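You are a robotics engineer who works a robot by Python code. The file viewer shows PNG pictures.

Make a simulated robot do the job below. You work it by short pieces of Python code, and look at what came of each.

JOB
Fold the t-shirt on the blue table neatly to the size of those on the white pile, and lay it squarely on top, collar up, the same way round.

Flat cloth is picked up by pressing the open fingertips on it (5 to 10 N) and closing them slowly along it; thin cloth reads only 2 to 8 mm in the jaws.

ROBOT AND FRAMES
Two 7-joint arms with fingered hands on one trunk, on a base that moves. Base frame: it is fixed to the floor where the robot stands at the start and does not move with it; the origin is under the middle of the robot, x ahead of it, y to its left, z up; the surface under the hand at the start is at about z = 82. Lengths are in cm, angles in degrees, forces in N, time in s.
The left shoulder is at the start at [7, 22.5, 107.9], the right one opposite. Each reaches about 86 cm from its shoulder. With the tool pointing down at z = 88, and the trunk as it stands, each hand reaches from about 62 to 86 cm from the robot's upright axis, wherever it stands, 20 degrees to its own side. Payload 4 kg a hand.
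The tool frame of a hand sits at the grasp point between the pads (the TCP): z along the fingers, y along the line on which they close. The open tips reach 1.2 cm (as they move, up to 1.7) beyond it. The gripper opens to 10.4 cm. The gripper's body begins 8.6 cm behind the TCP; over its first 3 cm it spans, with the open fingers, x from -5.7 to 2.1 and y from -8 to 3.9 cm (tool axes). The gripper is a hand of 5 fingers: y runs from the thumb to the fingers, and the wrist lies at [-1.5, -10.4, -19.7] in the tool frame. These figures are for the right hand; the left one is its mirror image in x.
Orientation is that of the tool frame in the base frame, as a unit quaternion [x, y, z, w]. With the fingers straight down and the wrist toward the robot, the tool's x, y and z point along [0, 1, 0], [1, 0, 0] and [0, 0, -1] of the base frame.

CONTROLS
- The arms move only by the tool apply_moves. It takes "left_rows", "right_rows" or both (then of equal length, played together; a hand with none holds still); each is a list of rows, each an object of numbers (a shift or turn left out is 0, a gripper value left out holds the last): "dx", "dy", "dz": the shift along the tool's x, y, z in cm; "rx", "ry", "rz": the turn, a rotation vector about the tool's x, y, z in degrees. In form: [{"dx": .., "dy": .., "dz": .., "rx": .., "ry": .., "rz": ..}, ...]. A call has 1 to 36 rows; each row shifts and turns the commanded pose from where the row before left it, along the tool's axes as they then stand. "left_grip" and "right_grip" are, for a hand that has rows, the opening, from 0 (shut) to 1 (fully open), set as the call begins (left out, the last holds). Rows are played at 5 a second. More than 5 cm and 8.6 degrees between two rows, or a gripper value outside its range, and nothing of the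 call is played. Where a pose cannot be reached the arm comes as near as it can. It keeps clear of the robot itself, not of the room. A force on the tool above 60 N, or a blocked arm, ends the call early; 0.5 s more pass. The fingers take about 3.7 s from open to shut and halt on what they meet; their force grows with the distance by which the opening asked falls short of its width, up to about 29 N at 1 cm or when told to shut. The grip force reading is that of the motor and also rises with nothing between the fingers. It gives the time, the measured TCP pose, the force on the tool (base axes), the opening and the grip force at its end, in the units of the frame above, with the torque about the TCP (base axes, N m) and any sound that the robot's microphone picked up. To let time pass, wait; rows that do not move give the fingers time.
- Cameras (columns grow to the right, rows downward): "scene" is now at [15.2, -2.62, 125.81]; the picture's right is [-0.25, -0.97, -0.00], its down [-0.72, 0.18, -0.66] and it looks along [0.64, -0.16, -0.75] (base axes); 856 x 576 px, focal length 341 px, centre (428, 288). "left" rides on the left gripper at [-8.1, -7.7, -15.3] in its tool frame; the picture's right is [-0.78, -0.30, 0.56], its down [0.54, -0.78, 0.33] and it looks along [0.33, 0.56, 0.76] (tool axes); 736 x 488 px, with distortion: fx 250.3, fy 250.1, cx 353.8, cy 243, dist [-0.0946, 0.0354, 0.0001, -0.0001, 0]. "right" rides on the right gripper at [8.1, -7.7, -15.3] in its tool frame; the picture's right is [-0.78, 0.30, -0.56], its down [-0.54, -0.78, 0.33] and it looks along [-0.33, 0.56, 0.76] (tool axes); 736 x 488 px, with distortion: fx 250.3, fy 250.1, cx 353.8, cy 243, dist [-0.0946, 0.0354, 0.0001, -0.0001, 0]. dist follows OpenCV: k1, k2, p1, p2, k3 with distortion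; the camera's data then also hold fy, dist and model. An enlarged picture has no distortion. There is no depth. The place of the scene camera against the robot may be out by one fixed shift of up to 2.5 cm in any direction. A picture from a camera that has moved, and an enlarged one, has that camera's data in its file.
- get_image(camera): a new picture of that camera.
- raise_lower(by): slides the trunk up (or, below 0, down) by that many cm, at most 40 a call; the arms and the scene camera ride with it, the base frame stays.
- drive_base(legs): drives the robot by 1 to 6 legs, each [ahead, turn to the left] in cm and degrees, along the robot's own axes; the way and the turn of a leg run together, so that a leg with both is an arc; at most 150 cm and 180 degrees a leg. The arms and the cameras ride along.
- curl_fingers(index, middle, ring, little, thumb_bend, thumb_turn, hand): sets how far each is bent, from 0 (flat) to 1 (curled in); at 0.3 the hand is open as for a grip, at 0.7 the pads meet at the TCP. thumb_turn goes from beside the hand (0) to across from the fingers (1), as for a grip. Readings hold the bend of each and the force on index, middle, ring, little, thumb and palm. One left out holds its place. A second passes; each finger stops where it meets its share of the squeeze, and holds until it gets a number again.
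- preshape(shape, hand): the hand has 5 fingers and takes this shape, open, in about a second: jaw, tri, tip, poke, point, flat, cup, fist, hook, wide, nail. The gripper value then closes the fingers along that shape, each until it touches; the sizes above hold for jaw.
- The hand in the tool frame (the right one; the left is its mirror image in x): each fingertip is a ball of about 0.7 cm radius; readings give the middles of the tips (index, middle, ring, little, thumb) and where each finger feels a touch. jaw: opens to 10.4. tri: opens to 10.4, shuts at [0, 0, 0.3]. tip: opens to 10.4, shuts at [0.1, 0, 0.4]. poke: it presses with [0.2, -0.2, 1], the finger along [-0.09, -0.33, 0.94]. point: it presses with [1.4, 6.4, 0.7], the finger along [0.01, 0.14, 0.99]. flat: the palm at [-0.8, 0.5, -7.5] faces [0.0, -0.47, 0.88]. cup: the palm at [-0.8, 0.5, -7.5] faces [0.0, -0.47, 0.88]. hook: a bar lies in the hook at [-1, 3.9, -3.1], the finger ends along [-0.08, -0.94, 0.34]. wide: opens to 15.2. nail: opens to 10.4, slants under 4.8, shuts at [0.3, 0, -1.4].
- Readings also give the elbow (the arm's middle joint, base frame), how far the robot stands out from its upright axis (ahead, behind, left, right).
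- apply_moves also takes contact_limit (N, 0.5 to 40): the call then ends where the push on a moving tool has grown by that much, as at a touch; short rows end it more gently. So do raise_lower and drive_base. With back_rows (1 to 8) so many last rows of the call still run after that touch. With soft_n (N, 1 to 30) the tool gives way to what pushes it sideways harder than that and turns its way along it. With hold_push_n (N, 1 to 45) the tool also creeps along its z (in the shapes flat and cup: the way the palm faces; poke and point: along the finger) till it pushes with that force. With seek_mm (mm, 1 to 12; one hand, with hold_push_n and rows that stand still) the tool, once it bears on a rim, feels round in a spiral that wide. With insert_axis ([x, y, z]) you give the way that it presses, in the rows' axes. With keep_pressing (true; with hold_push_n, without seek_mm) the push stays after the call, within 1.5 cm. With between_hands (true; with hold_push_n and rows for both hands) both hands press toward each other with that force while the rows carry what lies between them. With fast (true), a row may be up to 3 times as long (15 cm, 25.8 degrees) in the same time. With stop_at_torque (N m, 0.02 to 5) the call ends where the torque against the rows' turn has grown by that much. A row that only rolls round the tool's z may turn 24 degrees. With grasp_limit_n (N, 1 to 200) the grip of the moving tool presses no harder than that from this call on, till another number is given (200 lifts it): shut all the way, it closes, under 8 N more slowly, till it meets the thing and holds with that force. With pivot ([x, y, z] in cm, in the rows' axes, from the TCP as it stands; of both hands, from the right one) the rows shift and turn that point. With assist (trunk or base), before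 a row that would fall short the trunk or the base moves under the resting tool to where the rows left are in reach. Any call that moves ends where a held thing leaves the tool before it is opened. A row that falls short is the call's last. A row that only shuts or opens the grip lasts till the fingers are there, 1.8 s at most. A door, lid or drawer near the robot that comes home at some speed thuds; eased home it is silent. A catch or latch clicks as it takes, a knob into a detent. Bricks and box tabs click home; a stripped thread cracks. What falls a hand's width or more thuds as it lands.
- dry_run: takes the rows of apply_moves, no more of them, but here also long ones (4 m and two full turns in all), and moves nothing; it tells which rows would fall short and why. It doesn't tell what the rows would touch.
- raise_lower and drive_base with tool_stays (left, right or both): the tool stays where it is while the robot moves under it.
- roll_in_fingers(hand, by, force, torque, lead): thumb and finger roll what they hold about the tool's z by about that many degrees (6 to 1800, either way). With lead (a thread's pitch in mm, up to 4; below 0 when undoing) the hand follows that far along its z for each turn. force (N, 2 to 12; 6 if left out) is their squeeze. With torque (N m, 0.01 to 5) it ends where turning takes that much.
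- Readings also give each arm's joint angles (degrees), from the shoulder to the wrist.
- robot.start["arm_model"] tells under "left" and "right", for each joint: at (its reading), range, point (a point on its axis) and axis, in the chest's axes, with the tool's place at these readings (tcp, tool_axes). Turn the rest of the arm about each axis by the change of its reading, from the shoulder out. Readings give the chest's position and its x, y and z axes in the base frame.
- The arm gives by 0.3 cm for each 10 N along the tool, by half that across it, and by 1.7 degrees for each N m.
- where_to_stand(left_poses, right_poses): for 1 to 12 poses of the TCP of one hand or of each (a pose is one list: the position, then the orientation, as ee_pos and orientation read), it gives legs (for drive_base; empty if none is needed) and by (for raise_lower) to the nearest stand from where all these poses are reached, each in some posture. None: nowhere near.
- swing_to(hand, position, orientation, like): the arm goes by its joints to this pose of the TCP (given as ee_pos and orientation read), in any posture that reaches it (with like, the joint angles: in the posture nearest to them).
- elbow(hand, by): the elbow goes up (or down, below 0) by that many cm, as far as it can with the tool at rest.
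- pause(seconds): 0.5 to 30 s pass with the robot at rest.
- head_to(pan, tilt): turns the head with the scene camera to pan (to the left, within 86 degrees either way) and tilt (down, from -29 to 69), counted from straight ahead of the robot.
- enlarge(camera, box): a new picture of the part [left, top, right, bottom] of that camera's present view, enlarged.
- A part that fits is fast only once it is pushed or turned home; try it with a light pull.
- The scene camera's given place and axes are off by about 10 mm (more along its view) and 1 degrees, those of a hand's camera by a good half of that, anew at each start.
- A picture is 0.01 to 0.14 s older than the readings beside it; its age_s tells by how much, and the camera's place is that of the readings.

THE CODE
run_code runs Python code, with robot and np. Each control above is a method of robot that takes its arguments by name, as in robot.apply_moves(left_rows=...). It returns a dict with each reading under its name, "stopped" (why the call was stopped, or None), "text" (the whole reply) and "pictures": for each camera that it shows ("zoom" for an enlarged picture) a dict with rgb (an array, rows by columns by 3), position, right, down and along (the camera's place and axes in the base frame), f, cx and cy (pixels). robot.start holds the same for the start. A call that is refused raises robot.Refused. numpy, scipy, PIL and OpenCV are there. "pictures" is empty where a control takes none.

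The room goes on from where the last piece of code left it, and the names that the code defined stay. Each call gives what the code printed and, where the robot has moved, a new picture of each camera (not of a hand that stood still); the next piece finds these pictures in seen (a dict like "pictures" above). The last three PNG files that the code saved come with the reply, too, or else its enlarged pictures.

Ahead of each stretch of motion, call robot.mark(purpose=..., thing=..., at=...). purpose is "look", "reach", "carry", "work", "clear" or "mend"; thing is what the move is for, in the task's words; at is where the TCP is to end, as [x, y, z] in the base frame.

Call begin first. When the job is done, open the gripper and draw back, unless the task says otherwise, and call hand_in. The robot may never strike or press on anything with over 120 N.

Request:
begin()

```text
The code runs in /workdir/runs/start0.
clock: 0.0
left_ee_pos: [50.3, -8.23, 118.1]
left_orientation: [0.706, 0.708, -0.001, 0.001]
left_force: [0.0, 0.0, 0.0]
left_torque: [0.0, 0.0, 0.0]
left_grip_width: 10.37
left_grip_force: 0.1
left_shape: jaw
left_bend: [0.3, 0.3, 0.3, 0.3, 0.3, 0.97]
left_finger forces: [0.0, 0.0, 0.0, 0.0, 0.0, 0.0]
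left_fingertips: [[-0.62, 5.8, 0.33], [1.06, 5.92, 0.38], [2.78, 5.97, 0.02], [4.34, 5.69, -1.89], [0.04, -5.92, 0.23]]
left_joint angles: [126.1, 2.5, -81.1, 75.2, 86.8, -98.3, 72.5]
left_elbow: [33.5, 22.0, 127.6]
right_ee_pos: [40.84, -42.88, 107.12]
right_orientation: [0.707, 0.707, 0.001, 0.001]
right_force: [0.0, 0.0, 0.0]
right_torque: [0.0, 0.0, 0.0]
right_grip_width: 10.37
right_grip_force: 0.0
right_shape: jaw
right_bend: [0.3, 0.3, 0.3, 0.3, 0.3, 0.97]
right_finger forces: [0.0, 0.0, 0.1, 0.0, 0.0, 0.0]
right_fingertips: [[0.56, 5.77, 0.26], [-1.08, 5.85, 0.4], [-2.76, 5.89, 0.0], [-4.2, 5.66, -1.98], [0.06, -5.94, 0.19]]
right_joint angles: [34.3, 113.6, -12.2, 116.4, 105.9, -66.9, 21.1]
right_elbow: [1.4, -52.9, 119.6]
trunk travel left (down, up): [-57.4, 36.6]
robot x, y, heading: [-0.07, 0.04, -0.1]
stands out: [58.0, 27.0, 31.0, 60.0]
chest position: [0.01, -0.03, 107.88]
chest axes: [[1.0, 0.0, -0.0001], [0.0, 1.0, 0.0002], [0.0001, -0.0002, 1.0]]
head pan, tilt: [-14.3, 48.4]
at 0 s; pictures: scene, right, left
```

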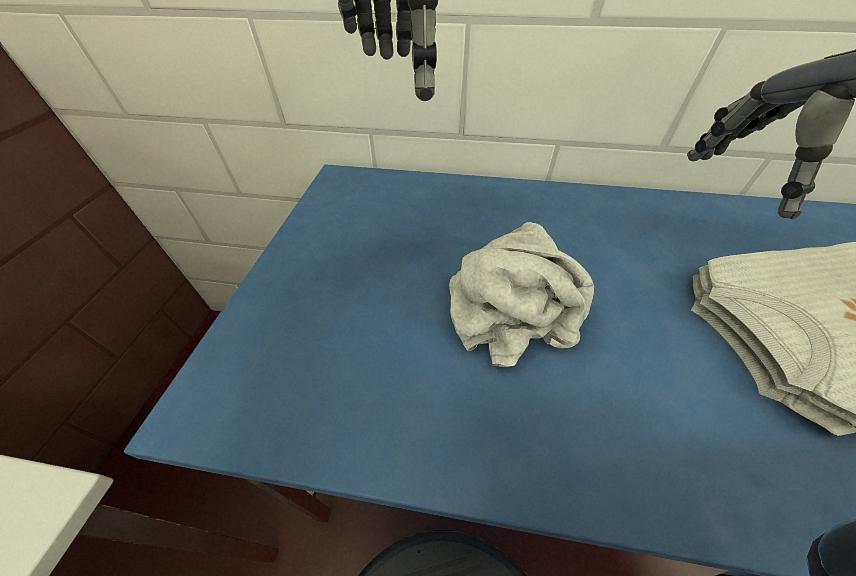

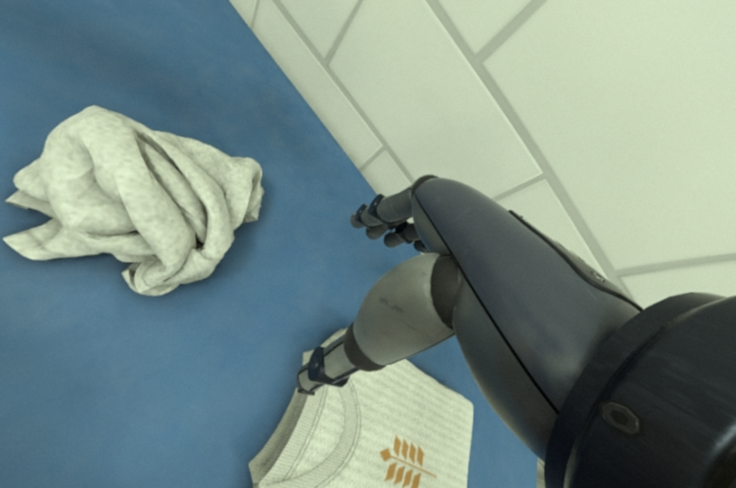

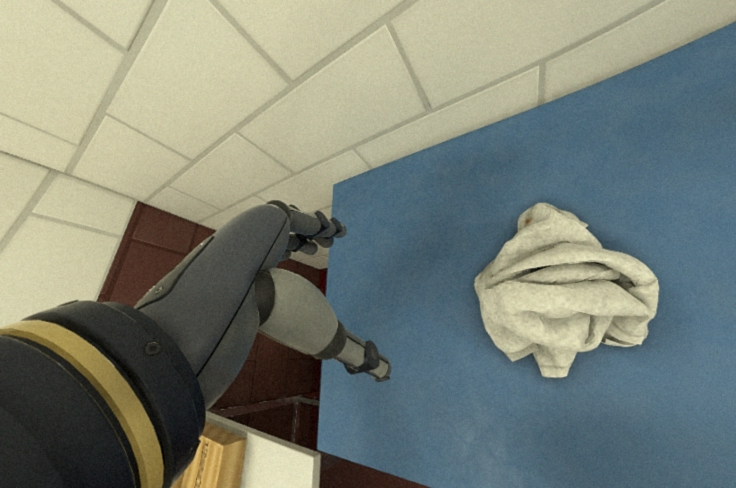

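```python
import numpy as np, cv2, json
from PIL import Image
s=robot.start
print(s.keys())
print(s['arm_model'])
for k,v in s['pictures'].items():
    print(k,{a:(b if a!='rgb' else b.shape) for a,b in v.items()})
r=robot.enlarge(camera='scene',box=[420,200,630,380])
print(r.keys(), {a:(b if a!='rgb' else b.shape) for a,b in r['pictures']['zoom'].items()})
r=robot.enlarge(camera='left',box=[450,180,690,400])
r=robot.enlarge(camera='right',box=[0,80,290,320])
```

```text
dict_keys(['stopped', 'text', 'clock', 'left_ee_pos', 'left_orientation', 'left_force', 'left_torque', 'left_grip_width', 'left_grip_force', 'left_shape', 'left_bend', 'left_finger forces', 'left_fingertips', 'left_joint angles', 'left_elbow', 'right_ee_pos', 'right_orientation', 'right_force', 'right_torque', 'right_grip_width', 'right_grip_force', 'right_shape', 'right_bend', 'right_finger forces', 'right_fingertips', 'right_joint angles', 'right_elbow', 'trunk travel left (down, up)', 'robot x, y, heading', 'stands out', 'chest position', 'chest axes', 'head pan, tilt', 'pictures', 'arm_model'])
{'left': {'at': [126.11, 2.49, -81.13, 75.17, 86.84, -98.27, 72.47], 'range': [[-66.0, 170.0], [-23.0, 147.0], [-147.0, 147.0], [2.0, 144.0], [-164.0, 164.0], [-115.0, 115.0], [-172.0, 172.0]], 'point': [[6.99, 15.52, 0.0], [6.99, 22.52, 0.0], [14.98, 22.95, 5.83], [33.51, 21.98, 19.73], [36.61, 13.22, 23.73], [39.82, -6.66, 29.96], [43.13, -6.67, 25.57]], 'axis': [[0.0, -1.0, 0.0002], [-0.5894, 0.0002, 0.8078], [-0.8071, -0.0435, -0.5888], [0.5877, -0.1542, -0.7942], [-0.1522, 0.9431, -0.2958], [-0.761, -0.3028, -0.5738], [-0.6022, 0.0006, 0.7983]], 'slides': [False, False, False, False, False, False, False], 'tcp': [50.27, -8.18, 10.25], 'tool_axes': [[-0.0009, 1.0, -0.0015], [1.0, 0.0009, 0.0005], [0.0005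, -0.0015, -1.0]]}, 'right': {'at': [34.35, 113.57, -12.17, 116.36, 105.87, -66.9, 21.07], 'range': [[-66.0, 170.0], [-23.0, 147.0], [-147.0, 147.0], [2.0, 144.0], [-164.0, 164.0], [-115.0, 115.0], [-172.0, 172.0]], 'point': [[6.99, -15.48, 0.01], [6.99, -22.48, 0.01], [4.75, -31.55, 3.28], [1.37, -52.89, 11.7], [10.92, -51.32, 14.67], [30.33, -44.33, 18.98], [33.65, -44.33, 14.59]], 'axis': [[0.0, -1.0, 0.0002], [-0.8256, -0.0001, -0.5643], [-0.2257, -0.9165, 0.3303], [-0.3315, 0.3911, 0.8586], [0.921, 0.3314, 0.2047], [0.2874, -0.9328, 0.2173], [0.6032, 0.0, -0.7976]], 'slides': [False, False, False, False, False, False, False], 'tcp': [40.81, -42.84, -0.73], 'tool_axes': [[-0.0007, 1.0, -0.0005], [1.0, 0.0007, 0.0017], [0.0017, -0.0004, -1.0]]}}
scene {'position': array([ 15.2 ,  -2.62, 125.81]), 'right': array([-2.463e-01, -9.692e-01, -2.000e-04]), 'down': array([-0.725 ,  0.1843, -0.6637]), 'along': array([ 0.6433, -0.1633, -0.748 ]), 'f': 341.3, 'cx': 428.0, 'cy': 288.0, 'age_s': 0.044, 'rgb': (576, 856, 3)}
right {'position': array([ 33.08, -34.75, 122.37]), 'right': array([ 0.2962, -0.7746,  0.5588]), 'down': array([-0.7751, -0.5368, -0.3333]), 'along': array([ 0.5581, -0.3345, -0.7593]), 'f': 250.3, 'cx': 353.8, 'cy': 243.0, 'fy': 250.1, 'dist': array([-0.0946,  0.0354,  0.0001, -0.0001,  0.    ]), 'model': 'radial', 'age_s': 0.031, 'rgb': (488, 736, 3)}
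left {'position': array([ 42.56, -16.41, 133.34]), 'right': array([-0.2939, -0.7782, -0.5549]), 'down': array([-0.7775,  0.5324, -0.3348]), 'along': array([ 0.556 ,  0.3331, -0.7615]), 'f': 250.3, 'cx': 353.8, 'cy': 243.0, 'fy': 250.1, 'dist': array([-0.0946,  0.0354,  0.0001, -0.0001,  0.    ]), 'model': 'radial', 'age_s': 0.032, 'rgb': (488, 736, 3)}
dict_keys(['stopped', 'text', '3.20 times; it has an f, cx and cy of its own', 'pictures']) {'position': array([ 15.2 ,  -2.62, 125.81]), 'right': array([-2.463e-01, -9.692e-01, -2.000e-04]), 'down': array([-0.725 ,  0.1843, -0.6637]), 'along': array([ 0.6433, -0.1633, -0.748 ]), 'f': 1092.1, 'cx': 117.6, 'cy': 281.6, 'age_s': 0.044, 'rgb': (576, 856, 3)}
at 0 s; pictures: 002_zoom.png, 003_zoom.png, 004_zoom.png
```

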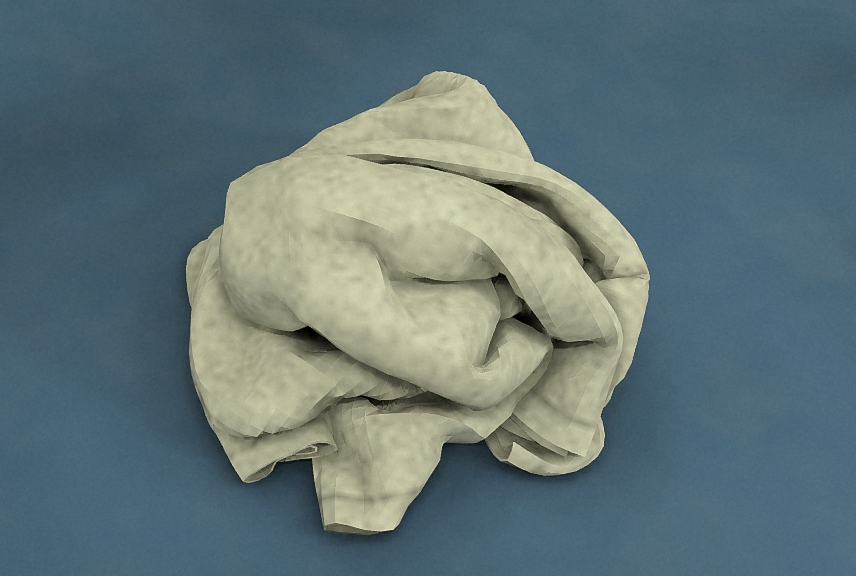

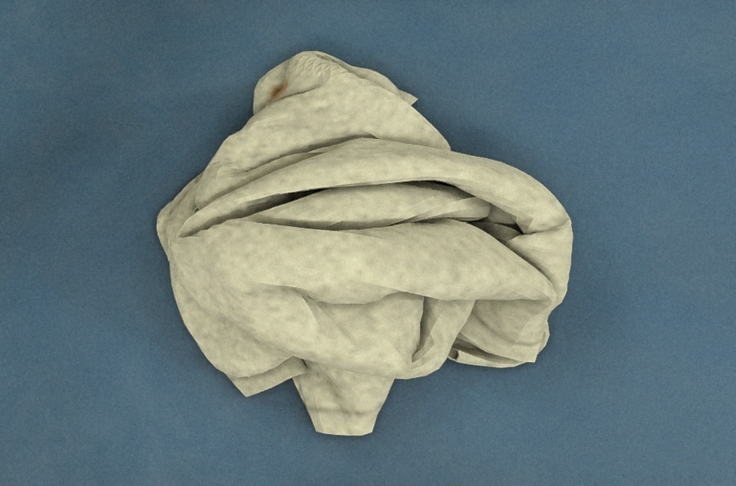

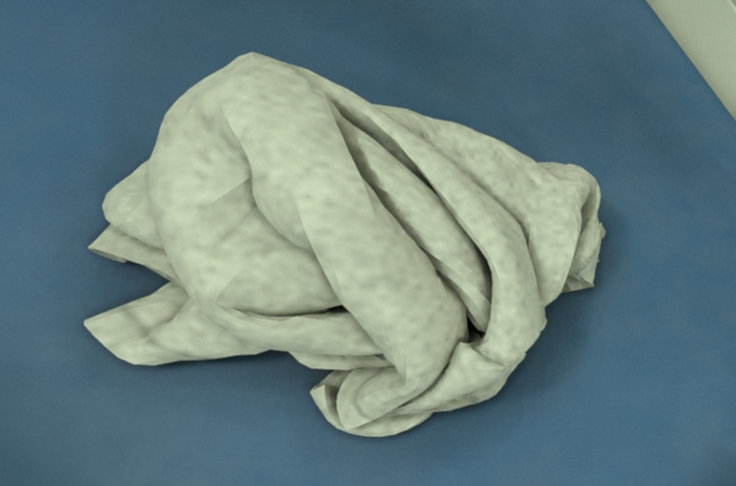

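```python
from scipy.spatial.transform import Rotation as R, Slerp
np.set_printoptions(precision=2,suppress=True,linewidth=150)
def ray(p,u,v):
    if 'dist' in p and p.get('dist') is not None:
        K=np.array([[p['f'],0,p['cx']],[0,p.get('fy',p['f']),p['cy']],[0,0,1]])
        x,y=cv2.undistortPointsIter(np.array([[[u,v]]],float),K,np.array(p['dist']),None,None,(3,100,1e-9))[0,0]
    else:
        x,y=(u-p['cx'])/p['f'],(v-p['cy'])/p['f']
    d=np.array(p['along'])+x*np.array(p['right'])+y*np.array(p['down'])
    return np.array(p['position'],float),d/np.linalg.norm(d)
def onz(p,u,v,z=82):
    o,d=ray(p,u,v); return o+d*(z-o[2])/d[2]
def proj(p,P):
    P=np.atleast_2d(P)-np.array(p['position'])
    c=np.stack([P@p['right'],P@p['down'],P@p['along']],1)
    x,y=c[:,0]/c[:,2],c[:,1]/c[:,2]
    if 'dist' in p and p.get('dist') is not None:
        k=p['dist'];r2=x*x+y*y;g=1+k[0]*r2+k[1]*r2*r2
        x,y=x*g,y*g
    return np.stack([p['f']*x+p['cx'],p.get('fy',p['f'])*y+p['cy']],1)
def tri(*obs):
    A=np.zeros((3,3));b=np.zeros(3);rs=[]
    for p,u,v in obs:
        o,d=ray(p,u,v);M=np.eye(3)-np.outer(d,d);A+=M;b+=M@o;rs.append((o,M))
    X=np.linalg.solve(A,b)
    return X,[round(float(np.linalg.norm(M@(X-o))),2) for o,M in rs]
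def top(p,z=82,x0=15,x1=95,y0=-90,y1=50,s=8,name=None,grid=True):
    xs=np.arange(x1,x0,-1/s);ys=np.arange(y1,y0,-1/s)
    Y,X=np.meshgrid(ys,xs)
    P=np.stack([X.ravel(),Y.ravel(),np.full(X.size,z)],1)
    uv=proj(p,P).astype(np.float32)
    bad=((P-p['position'])@p['along'])<1
    uv[bad]=-10
    im=cv2.remap(p['rgb'],uv[:,0].reshape(X.shape),uv[:,1].reshape(X.shape),cv2.INTER_CUBIC)
    if grid:
        ov=im.copy()
        for x in range(int(np.ceil(x0/10)*10),int(x1)+1,10):
            r=int((x1-x)*s);cv2.line(ov,(0,r),(im.shape[1],r),(255,255,0),1);cv2.putText(im,str(x),(2,r-2),0,0.45,(255,80,80),1);cv2.putText(ov,str(x),(2,r-2),0,0.45,(255,80,80),1)
        for y in range(int(np.ceil(y0/10)*10),int(y1)+1,10):
            c=int((y1-y)*s);cv2.line(ov,(c,0),(c,im.shape[0]),(255,255,0),1);cv2.putText(im,str(y),(c+2,12),0,0.45,(255,80,80),1);cv2.putText(ov,str(y),(c+2,12),0,0.45,(255,80,80),1)
        im=cv2.addWeighted(im,0.7,ov,0.3,0)
    if name: Image.fromarray(im).save(name)
    return im
P0=s['pictures']
print('table corners',[onz(P0['scene'],*uv) for uv in [(324,165),(125,452),(855,203),(700,563)]])
print(tri((P0['scene'],324,165),(P0['left'],334,184)))
print(tri((P0['scene'],493,365),(P0['left'],543,377),(P0['right'],3,238)))
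robot.mark(purpose='look',thing='white pile',at=s['right_ee_pos'])
r=robot.head_to(pan=-55,tilt=42)
print(r['text'])
```

```text
table corners [array([99.56,  3.03, 82.  ]), array([36.29, 29.65, 82.  ]), array([  53.96, -109.47,   82.  ]), array([ 10.52, -29.5 ,  82.  ])]
(array([103.91,   4.3 ,  80.86]), [1.42, 1.42])
(array([ 36.74, -16.07,  84.01]), [1.58, 1.49, 0.99])
clock: 1.5
left_ee_pos: [50.3, -8.24, 118.1]
left_orientation: [0.706, 0.708, -0.001, 0.001]
left_force: [0.0, -0.2, -0.1]
left_torque: [0.02, 0.01, 0.01]
left_grip_width: 10.37
left_grip_force: 0.0
left_shape: jaw
left_bend: [0.3, 0.3, 0.3, 0.3, 0.3, 0.97]
left_finger forces: [0.1, 0.1, 0.1, 0.1, 0.1, 0.0]
left_fingertips: [[-0.62, 5.8, 0.33], [1.06, 5.92, 0.38], [2.78, 5.97, 0.02], [4.34, 5.69, -1.89], [0.04, -5.92, 0.23]]
left_joint angles: [126.1, 2.5, -81.1, 75.2, 86.8, -98.3, 72.5]
left_elbow: [33.5, 22.0, 127.6]
right_ee_pos: [40.84, -42.89, 107.12]
right_orientation: [0.707, 0.707, 0.001, 0.001]
right_force: [0.1, -0.3, -0.2]
right_torque: [0.03, 0.02, 0.02]
right_grip_width: 10.37
right_grip_force: 0.1
right_shape: jaw
right_bend: [0.3, 0.3, 0.3, 0.3, 0.3, 0.97]
right_finger forces: [0.1, 0.0, 0.1, 0.1, 0.0, 0.1]
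right_fingertips: [[0.56, 5.77, 0.26], [-1.08, 5.85, 0.4], [-2.76, 5.89, 0.0], [-4.2, 5.66, -1.98], [0.06, -5.94, 0.19]]
right_joint angles: [34.3, 113.6, -12.2, 116.4, 105.9, -66.9, 21.1]
right_elbow: [1.4, -52.9, 119.6]
trunk travel left (down, up): [-57.4, 36.6]
robot x, y, heading: [-0.07, 0.04, -0.1]
stands out: [58.0, 27.0, 31.0, 60.0]
chest position: [0.01, -0.03, 107.88]
chest axes: [[1.0, 0.0, -0.0001], [0.0, 1.0, 0.0002], [0.0001, -0.0002, 1.0]]
head pan, tilt: [-55.1, 42.0]
at 1 s; pictures: scene
```

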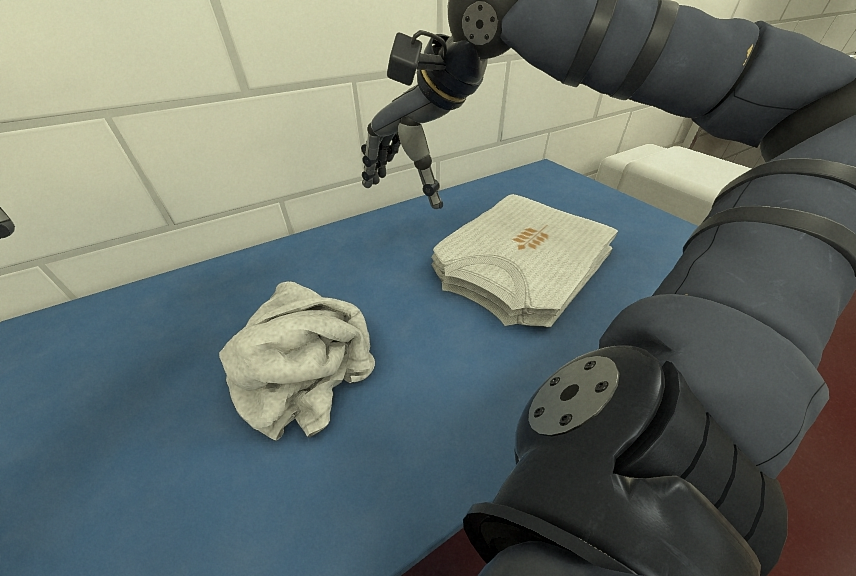

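```python
P1=seen['scene']
print({a:b for a,b in P1.items() if a!='rgb'})
a=top(P1,82,x0=-10,x1=110,y0=-125,y1=40,s=6)
b=top(P0['scene'],82,x0=-10,x1=110,y0=-125,y1=40,s=6)
Image.fromarray(a).save('a.png');Image.fromarray(b).save('b.png')
Zp=robot.enlarge(camera='scene',box=[410,180,640,340])['pictures']['zoom']
Image.fromarray(Zp['rgb']).save('c.png')
print(Zp['f'],Zp['cx'],Zp['cy'])
```

```text
{'position': array([ 11.51,  -9.33, 127.03]), 'right': array([-0.82, -0.57,  0.  ]), 'down': array([-0.38,  0.55, -0.74]), 'along': array([ 0.43, -0.61, -0.67]), 'f': 341.3, 'cx': 428.0, 'cy': 288.0, 'age_s': 0.049}
1228.6 78.8 388.8
at 1 s; pictures: a.png, b.png, c.png
```

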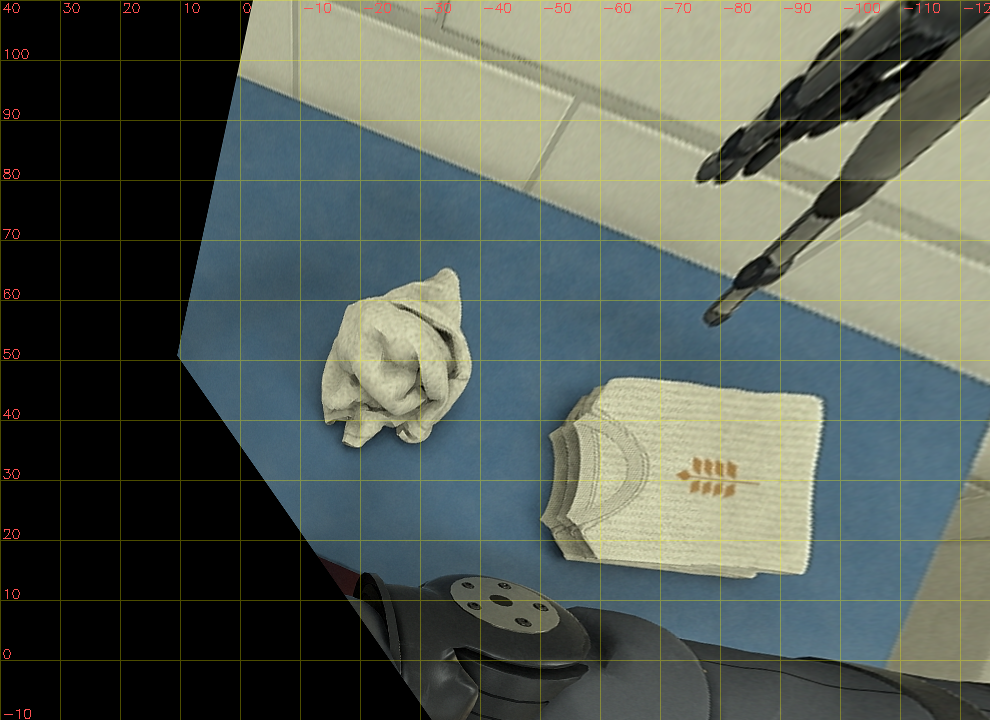

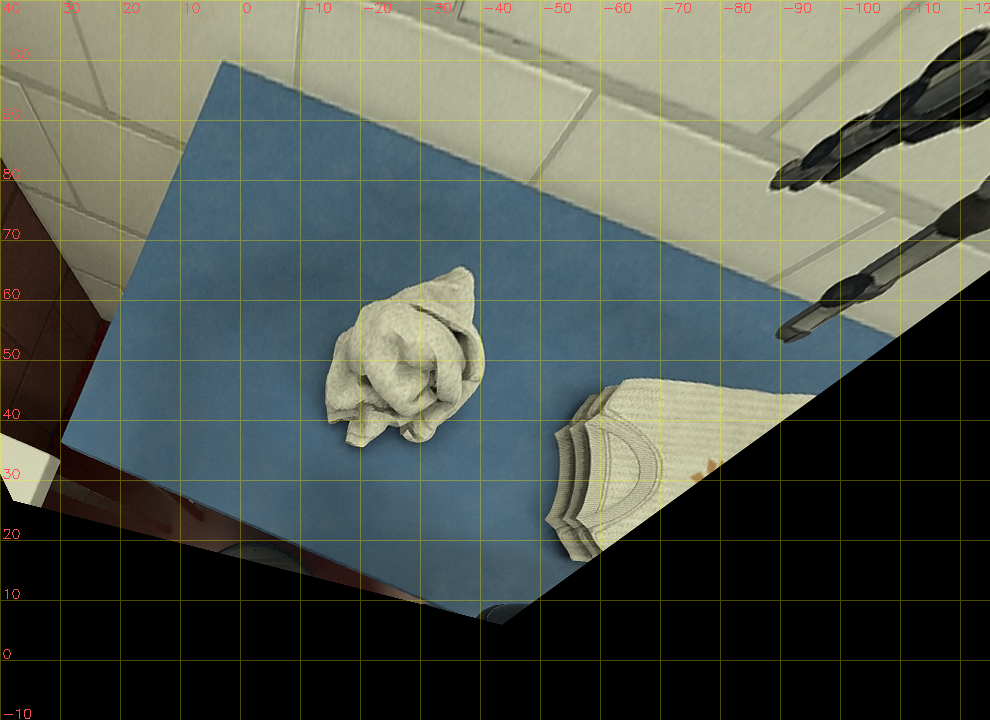

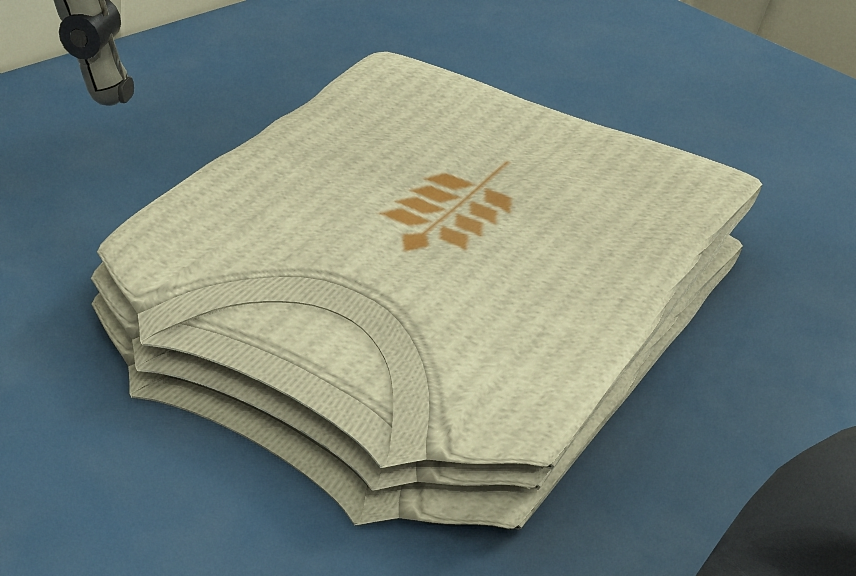

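```python
def zoom(cam,box):
    return robot.enlarge(camera=cam,box=[int(round(b)) for b in box])['pictures']['zoom']
Z1=zoom('left',[505,190,625,270]);Z2=zoom('left',[490,320,670,400]);Z3=zoom('scene',[235,340,385,445]);Z4=zoom('right',[180,135,300,215]);Z5=zoom('scene',[240,270,382,366])
def sv(n,*ims):
    ims=[i['rgb'] if isinstance(i,dict) else i for i in ims]
    h=max(i.shape[0] for i in ims)
    Image.fromarray(np.hstack([np.pad(i,((0,h-i.shape[0]),(0,0),(0,0))) for i in ims])).save(n)
sv('a.png',Z1,Z4);sv('b.png',Z2,Z3);sv('c.png',Z5)
print([ (z['rgb'].shape,z['f']) for z in (Z1,Z2,Z3,Z4,Z5)])
```

```text
[((486, 736, 3), 1381.4), ((486, 736, 3), 954.6), ((576, 856, 3), 1872.2), ((486, 736, 3), 1420.3), ((576, 856, 3), 2047.7)]
at 1 s; pictures: a.png, b.png, c.png
```

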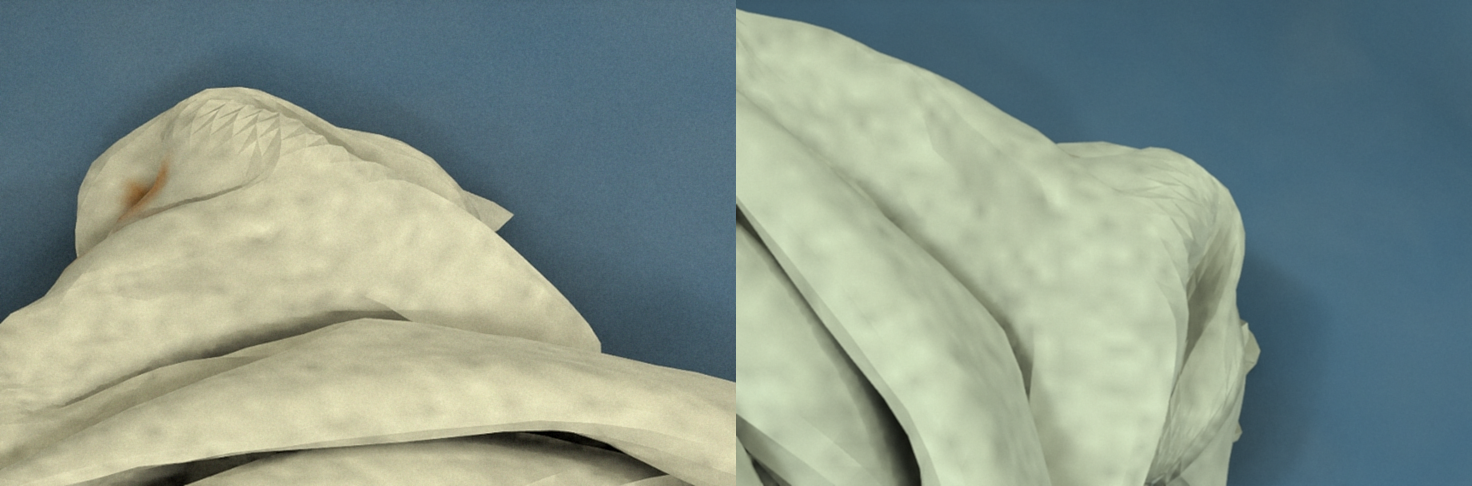

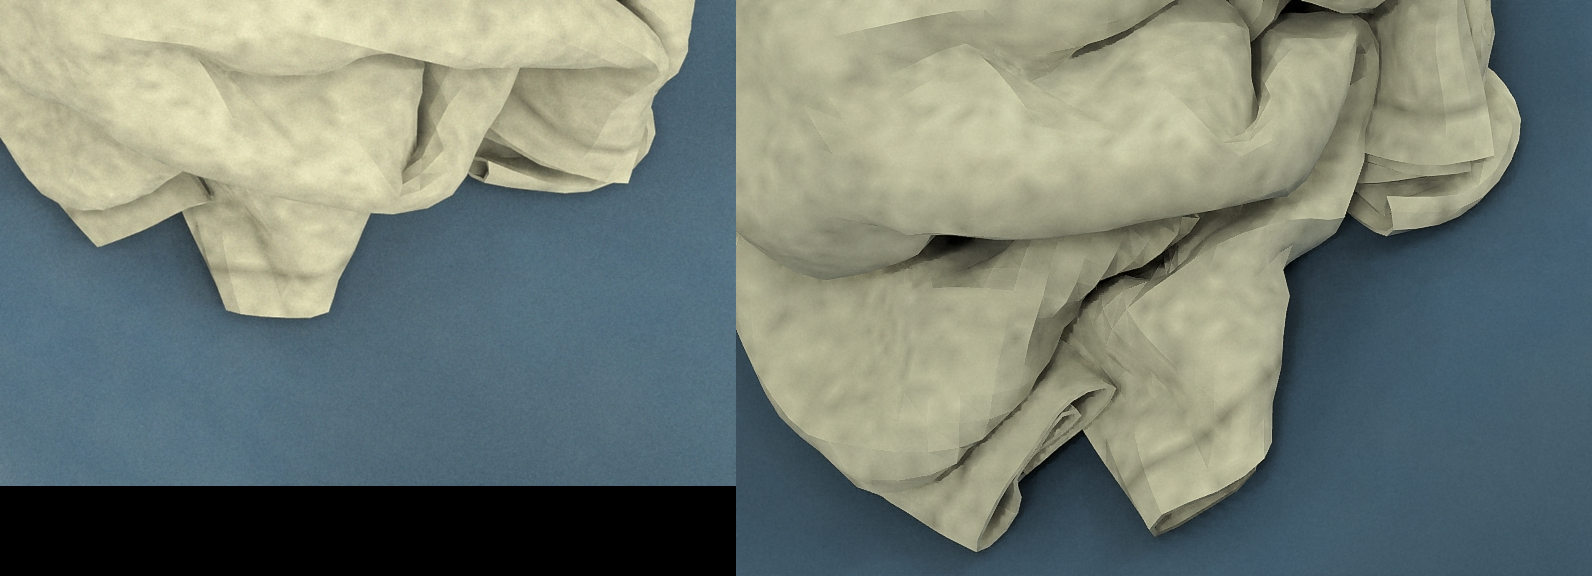

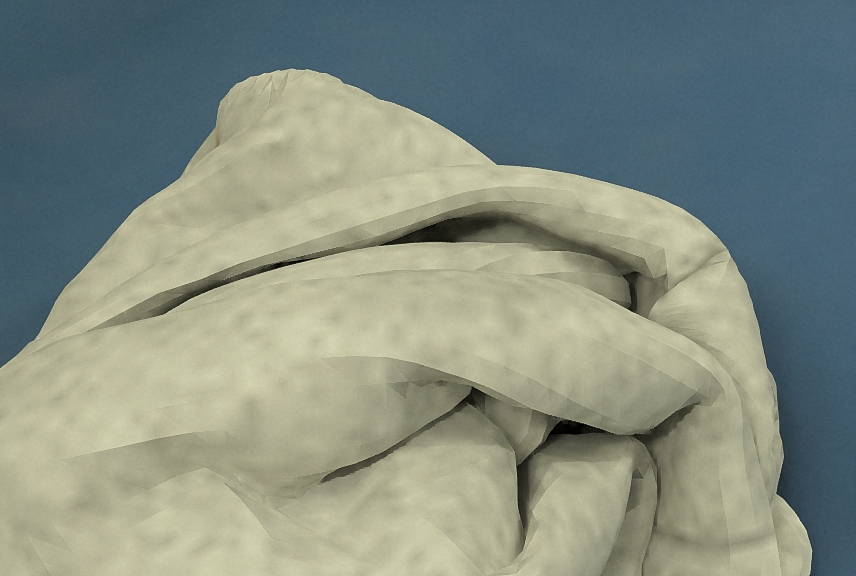

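```python
from scipy.optimize import least_squares
AM=s['arm_model']
def fk(h,q):
    m=AM[h];Rm=np.eye(3);t=np.zeros(3);pts=[]
    for i in range(7):
        p=np.array(m['point'][i]);a=np.array(m['axis'][i]);a=a/np.linalg.norm(a)
        pts.append(Rm@p+t)
        Ri=R.from_rotvec(a*np.radians(q[i]-m['at'][i])).as_matrix()
        t=Rm@(p-Ri@p)+t;Rm=Rm@Ri
    return Rm@np.array(m['tcp'])+t,Rm@np.array(m['tool_axes']).T,pts
def ik(h,P,Rm,q0=None,tries=4):
    m=AM[h];lo,hi=np.array(m['range']).T;best=None
    rng=np.random.default_rng(0)
    for k in range(tries):
        q=np.array(q0 if (q0 is not None and k==0) else (m['at'] if k<=1 else lo+(hi-lo)*rng.uniform(.25,.75,7)),float)
        def f(q):
            p,r,_=fk(h,q);return np.r_[p-P,R.from_matrix(r@Rm.T).as_rotvec()*30,(q-(lo+hi)/2)/(hi-lo)*0.05]
        o=least_squares(f,np.clip(q,lo+3,hi-3),bounds=(lo+2,hi-2),max_nfev=60)
        e=np.linalg.norm(o.fun[:6])
        if best is None or e<best[0]:best=(e,o.x)
        if e<0.1:break
    return best
Rdown=np.array([[0,1,0],[1,0,0],[0,0,-1.]]).T
def ori(yaw=0,pitch=0,roll=0):
    # yaw about base z (deg, left +); pitch>0 tips fingers forward (away from wrist side); roll>0 tips fingers to the left
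    return (R.from_euler('z',yaw,degrees=True)*R.from_euler('y',-pitch,degrees=True)*R.from_euler('x',roll,degrees=True)).as_matrix()@Rdown
import time
t=time.time()
for dz in (-26,-40,-52):
  print('dz',dz)
  for x in (25,35,45,55,65,75,85):
    print(x,[ ('%4.1f'%ik('right',np.array([x,y,dz]),ori(0),tries=2)[0]) for y in (15,0,-15,-30,-45)])
print(time.time()-t)
```

```text
dz -26
25 ['23.9', ' 1.3', '11.6', ' 9.5', ' 0.0']
35 ['21.7', ' 0.0', ' 4.5', ' 3.4', ' 0.0']
45 ['28.0', ' 9.6', ' 0.0', ' 0.0', ' 0.0']
55 ['22.9', '11.2', ' 0.5', ' 0.0', ' 0.0']
65 ['25.8', '14.7', ' 5.0', ' 0.0', ' 0.0']
75 ['30.0', '19.7', ' 0.0', ' 0.0', ' 0.0']
85 ['35.3', '25.9', ' 3.4', ' 3.7', ' 6.7']
dz -40
25 [' 0.0', ' 0.0', ' 2.2', ' 1.2', ' 0.0']
35 [' 0.0', ' 0.0', ' 0.0', ' 0.0', ' 0.0']
45 [' 0.0', ' 0.0', ' 0.0', ' 0.0', ' 0.0']
55 [' 0.0', ' 0.0', ' 0.0', ' 0.0', ' 0.0']
65 [' 0.0', ' 0.0', ' 0.0', ' 0.0', ' 0.0']
75 [' 6.2', ' 0.4', ' 0.0', ' 0.0', ' 1.3']
85 ['13.5', ' 8.5', ' 6.0', ' 6.2', ' 9.2']
dz -52
25 [' 0.0', ' 0.0', ' 0.0', ' 0.0', ' 0.0']
35 [' 0.0', ' 0.0', ' 0.0', ' 0.0', ' 0.0']
45 [' 0.0', ' 0.0', ' 0.0', ' 0.0', ' 0.0']
55 [' 0.0', ' 0.0', ' 0.0', ' 0.0', ' 0.0']
65 [' 3.8', ' 0.0', ' 0.0', ' 0.0', ' 0.0']
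75 ['10.2', ' 4.8', ' 2.0', ' 2.3', ' 5.6']
85 ['17.5', '12.7', '10.2', '10.4', '13.3']
9.081639528274536
at 1 s; pictures: none, as the robot has not moved
```

```python
TH=-22.8
Rt=R.from_euler('z',TH,degrees=True).as_matrix()   # table frame (u ahead, v left) -> base
def B(u,v=None,z=None):
    p=np.array(u if v is None else [u,v,z],float); return p@Rt.T
def T(p): return np.array(p,float)@Rt
def tcam(p):
    q=dict(p)
    for k in ('position','right','down','along'): q[k]=T(p[k])
    return q
ST={}
def upd(r):
    for k,v in r.items():
        if k not in('pictures',): ST[k]=v
    return r
def brief(r=None):
    r=r or ST
    print('t',r.get('clock'),'stopped',r.get('stopped'),'base',r.get('robot x, y, heading'),'chest',r.get('chest position'))
    for h in('left','right'):
        if h+'_ee_pos' in r:
            print(h,T(r[h+'_ee_pos']),'F',T(r[h+'_force']),'w',r[h+'_grip_width'],'gf',r[h+'_grip_force'],'ff',r[h+'_finger forces'],'q',r[h+'_joint angles'])
robot.mark(purpose='reach',thing='t-shirt',at=[21,-55,124])
upd(robot.raise_lower(by=17))
upd(robot.drive_base(legs=[[0,TH]]))
upd(robot.head_to(pan=0,tilt=55))
brief()
```

```text
t 7.8 stopped None base [0.15, -0.16, -22.7] chest [0.01, -0.04, 124.98]
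left [ 50.35  -8.09 135.12] F [ 1.63  0.25 -0.7 ] w 10.37 gf 0.1 ff [0.1, 0.0, 0.1, 0.0, 0.1, 0.1] q [126.0, 2.5, -81.1, 75.3, 86.8, -98.2, 72.5]
right [ 40.97 -42.75 124.12] F [-0.53  0.75  1.2 ] w 10.37 gf 0.0 ff [0.0, 0.0, 0.1, 0.0, 0.0, 0.0] q [34.5, 113.5, -12.4, 116.5, 105.7, -66.9, 21.1]
at 8 s; pictures: scene, right, left
```

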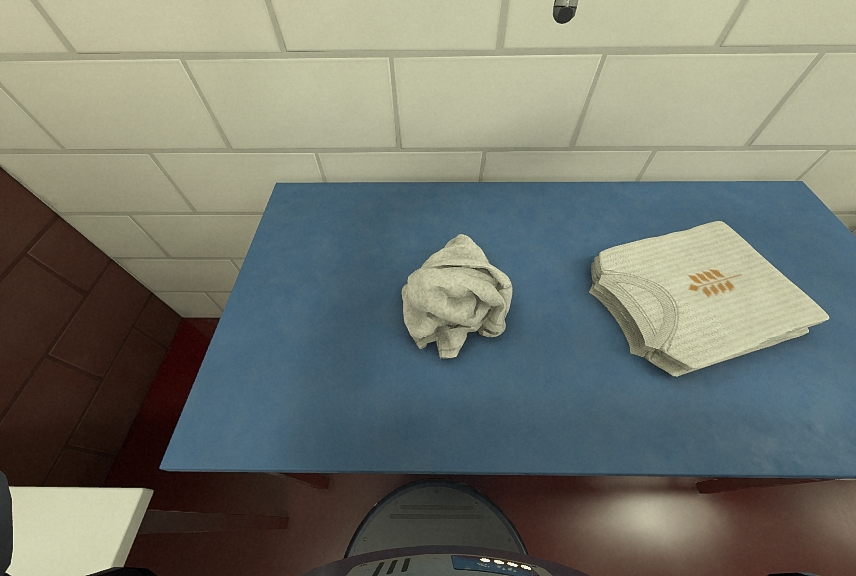

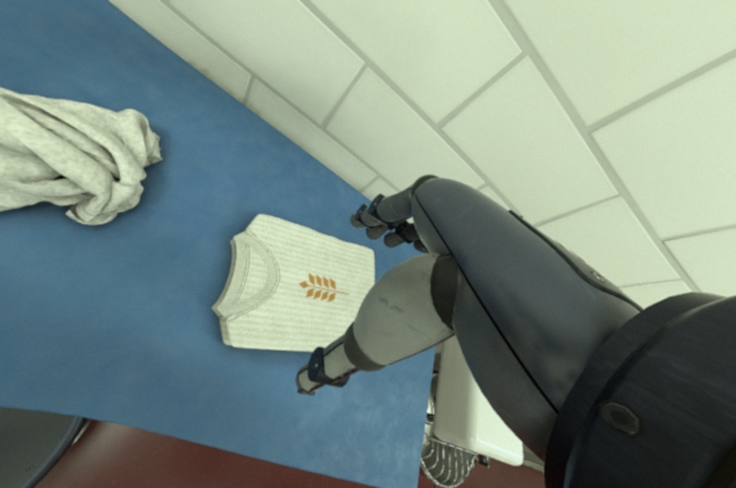

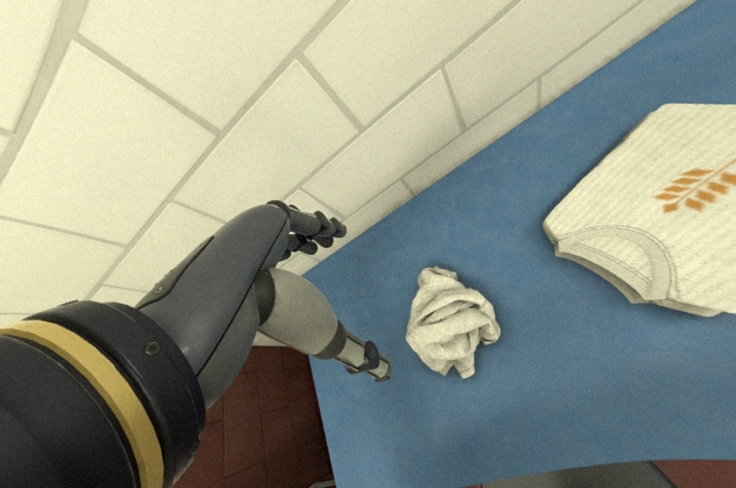

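```python
P2=dict(seen)
for n,k in zip('abc',('scene','left','right')):
    top(tcam(P2[k]),82,x0=15,x1=100,y0=-105,y1=50,s=8,name=n+'.png')
print(tcam(P2['scene'])['position'])
```

```text
[ 14.54  -0.01 141.76]
at 8 s; pictures: a.png, b.png, c.png
```

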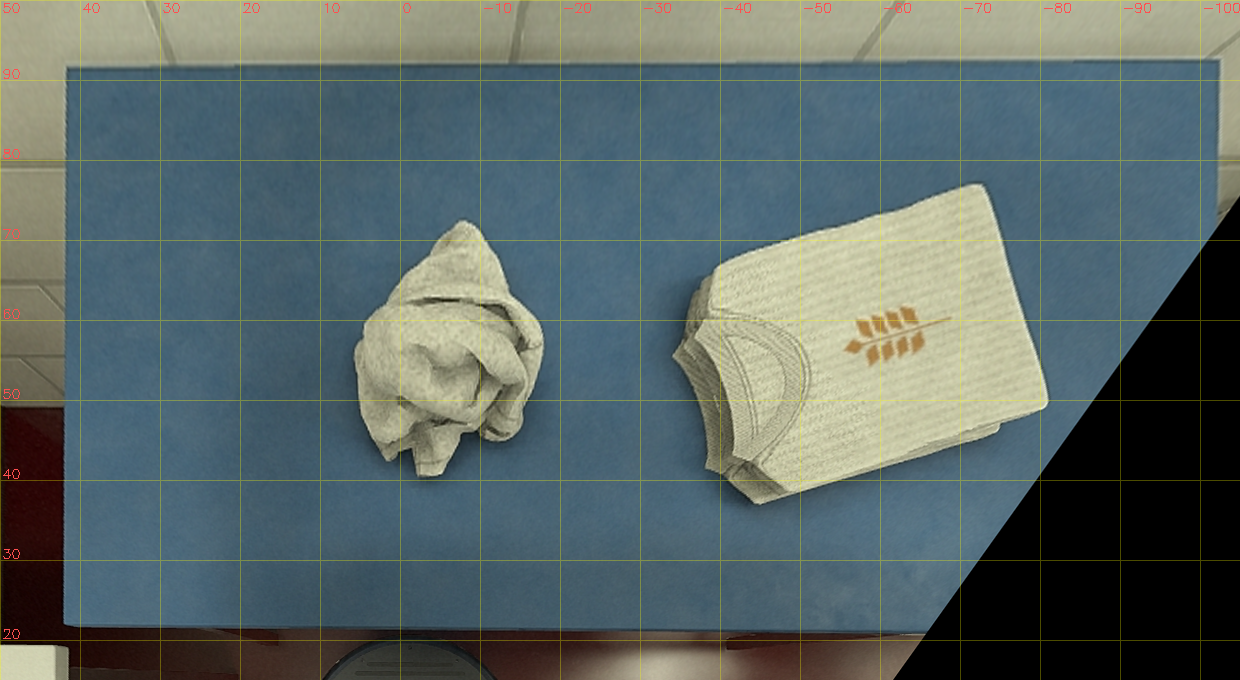

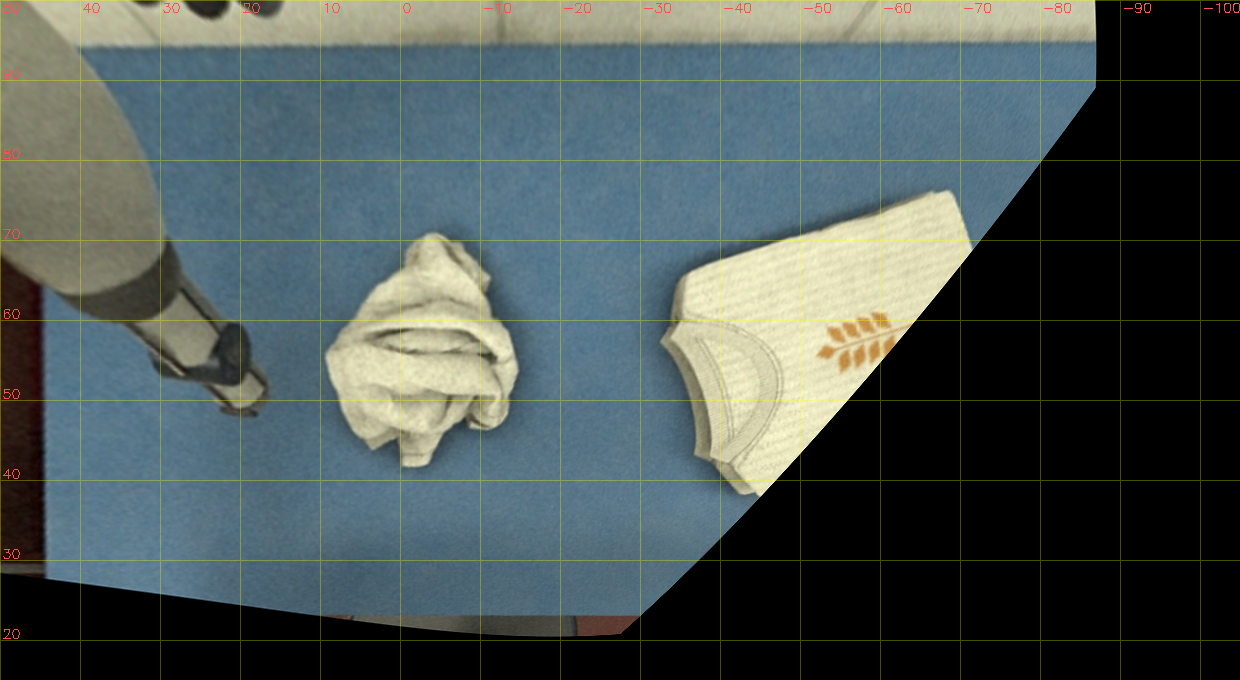

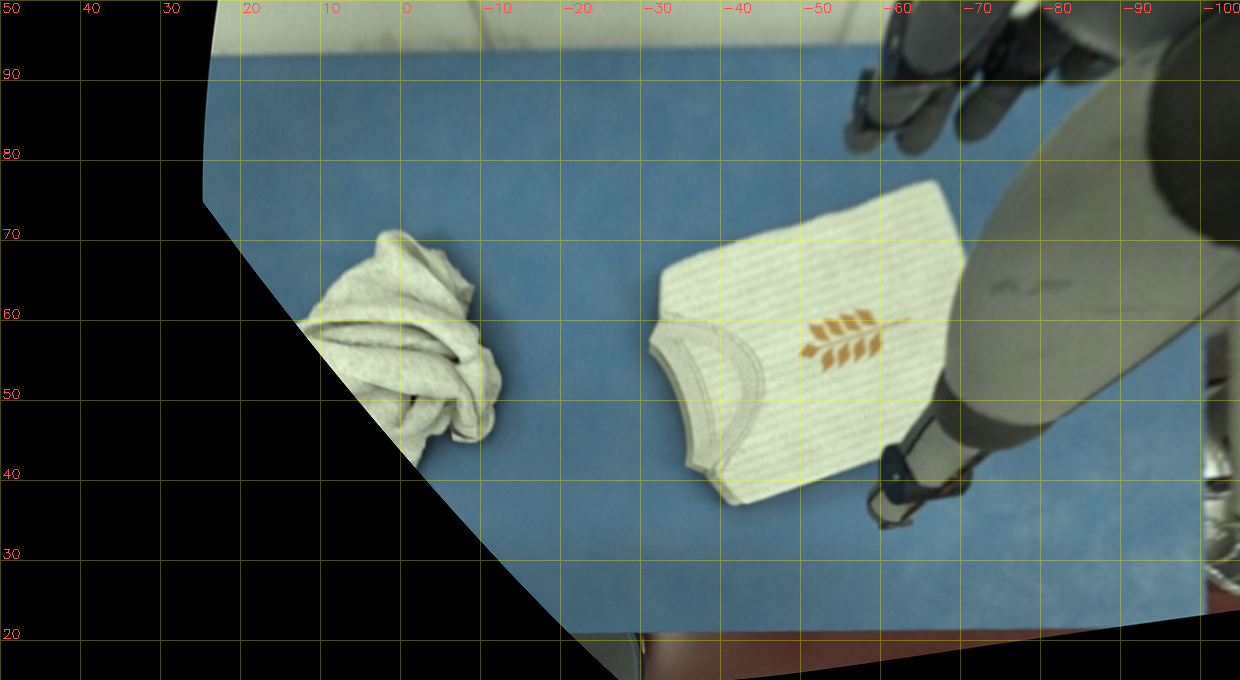

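```python
views=[('scene',P0['scene']),('scene',P1),('scene',P2['scene']),('left',P0['left']),('left',P2['left']),('right',P0['right']),('right',P2['right'])]
def blueness(im):
    f=im.astype(float); return (f[...,2]-f[...,0])/(f.sum(2)+30)
from scipy.ndimage import map_coordinates, gaussian_filter
def edgepts(p):
    bl=gaussian_filter(blueness(p['rgb']),0.6);H,W=bl.shape;out=[];q=tcam(p)
    E={'far':([92.5,42],[92.5,-101],[1,0]),'near':([22,42],[22,-101],[-1,0]),'left':([22,43],[92,43],[0,1]),'right':([22,-101.5],[92,-101.5],[0,-1])}
    for k,(a,b,n) in E.items():
        a,b,n=map(np.array,(a,b,n))
        for t in np.linspace(.04,.96,30):
            c=a+(b-a)*t;ss=np.linspace(-6,6,121)
            Pp=np.c_[c[None]+ss[:,None]*n,np.full(121,82)]
            D=Pp-q['position']
            if (D@q['along']/np.linalg.norm(D,axis=1)).min()<0.5: continue
            uv=proj(q,Pp)
            if uv.min()<3 or uv[:,0].max()>W-4 or uv[:,1].max()>H-4: continue
            v=map_coordinates(bl,[uv[:,1],uv[:,0]],order=1)
            g=map_coordinates(p['rgb'].astype(float).mean(2),[uv[:,1],uv[:,0]],order=1)
            hi=np.median(v[:15]);lo=np.median(v[-15:])
            if hi<0.12 or lo>0.02 or v[:20].min()<0.1: continue
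            if k in('far',) and g[-15:].min()<110: continue
            i=np.argmax(v<(hi+lo)/2 if lo>-0.06 else v<hi/2-0.03)
            out.append((k,uv[i]))
    return out
EP=[edgepts(p) for _,p in views]
ims=[]
for (c,p),e in zip(views,EP):
    im=p['rgb'].copy()
    for k,uv in e: cv2.circle(im,tuple(int(round(x)) for x in uv),2,(255,0,0),-1)
    ims.append(im)
sv('a.png',ims[1],ims[2]);sv('b.png',ims[3],ims[4]);sv('c.png',ims[5],ims[6])
```

```text
at 8 s; pictures: a.png, b.png, c.png
```

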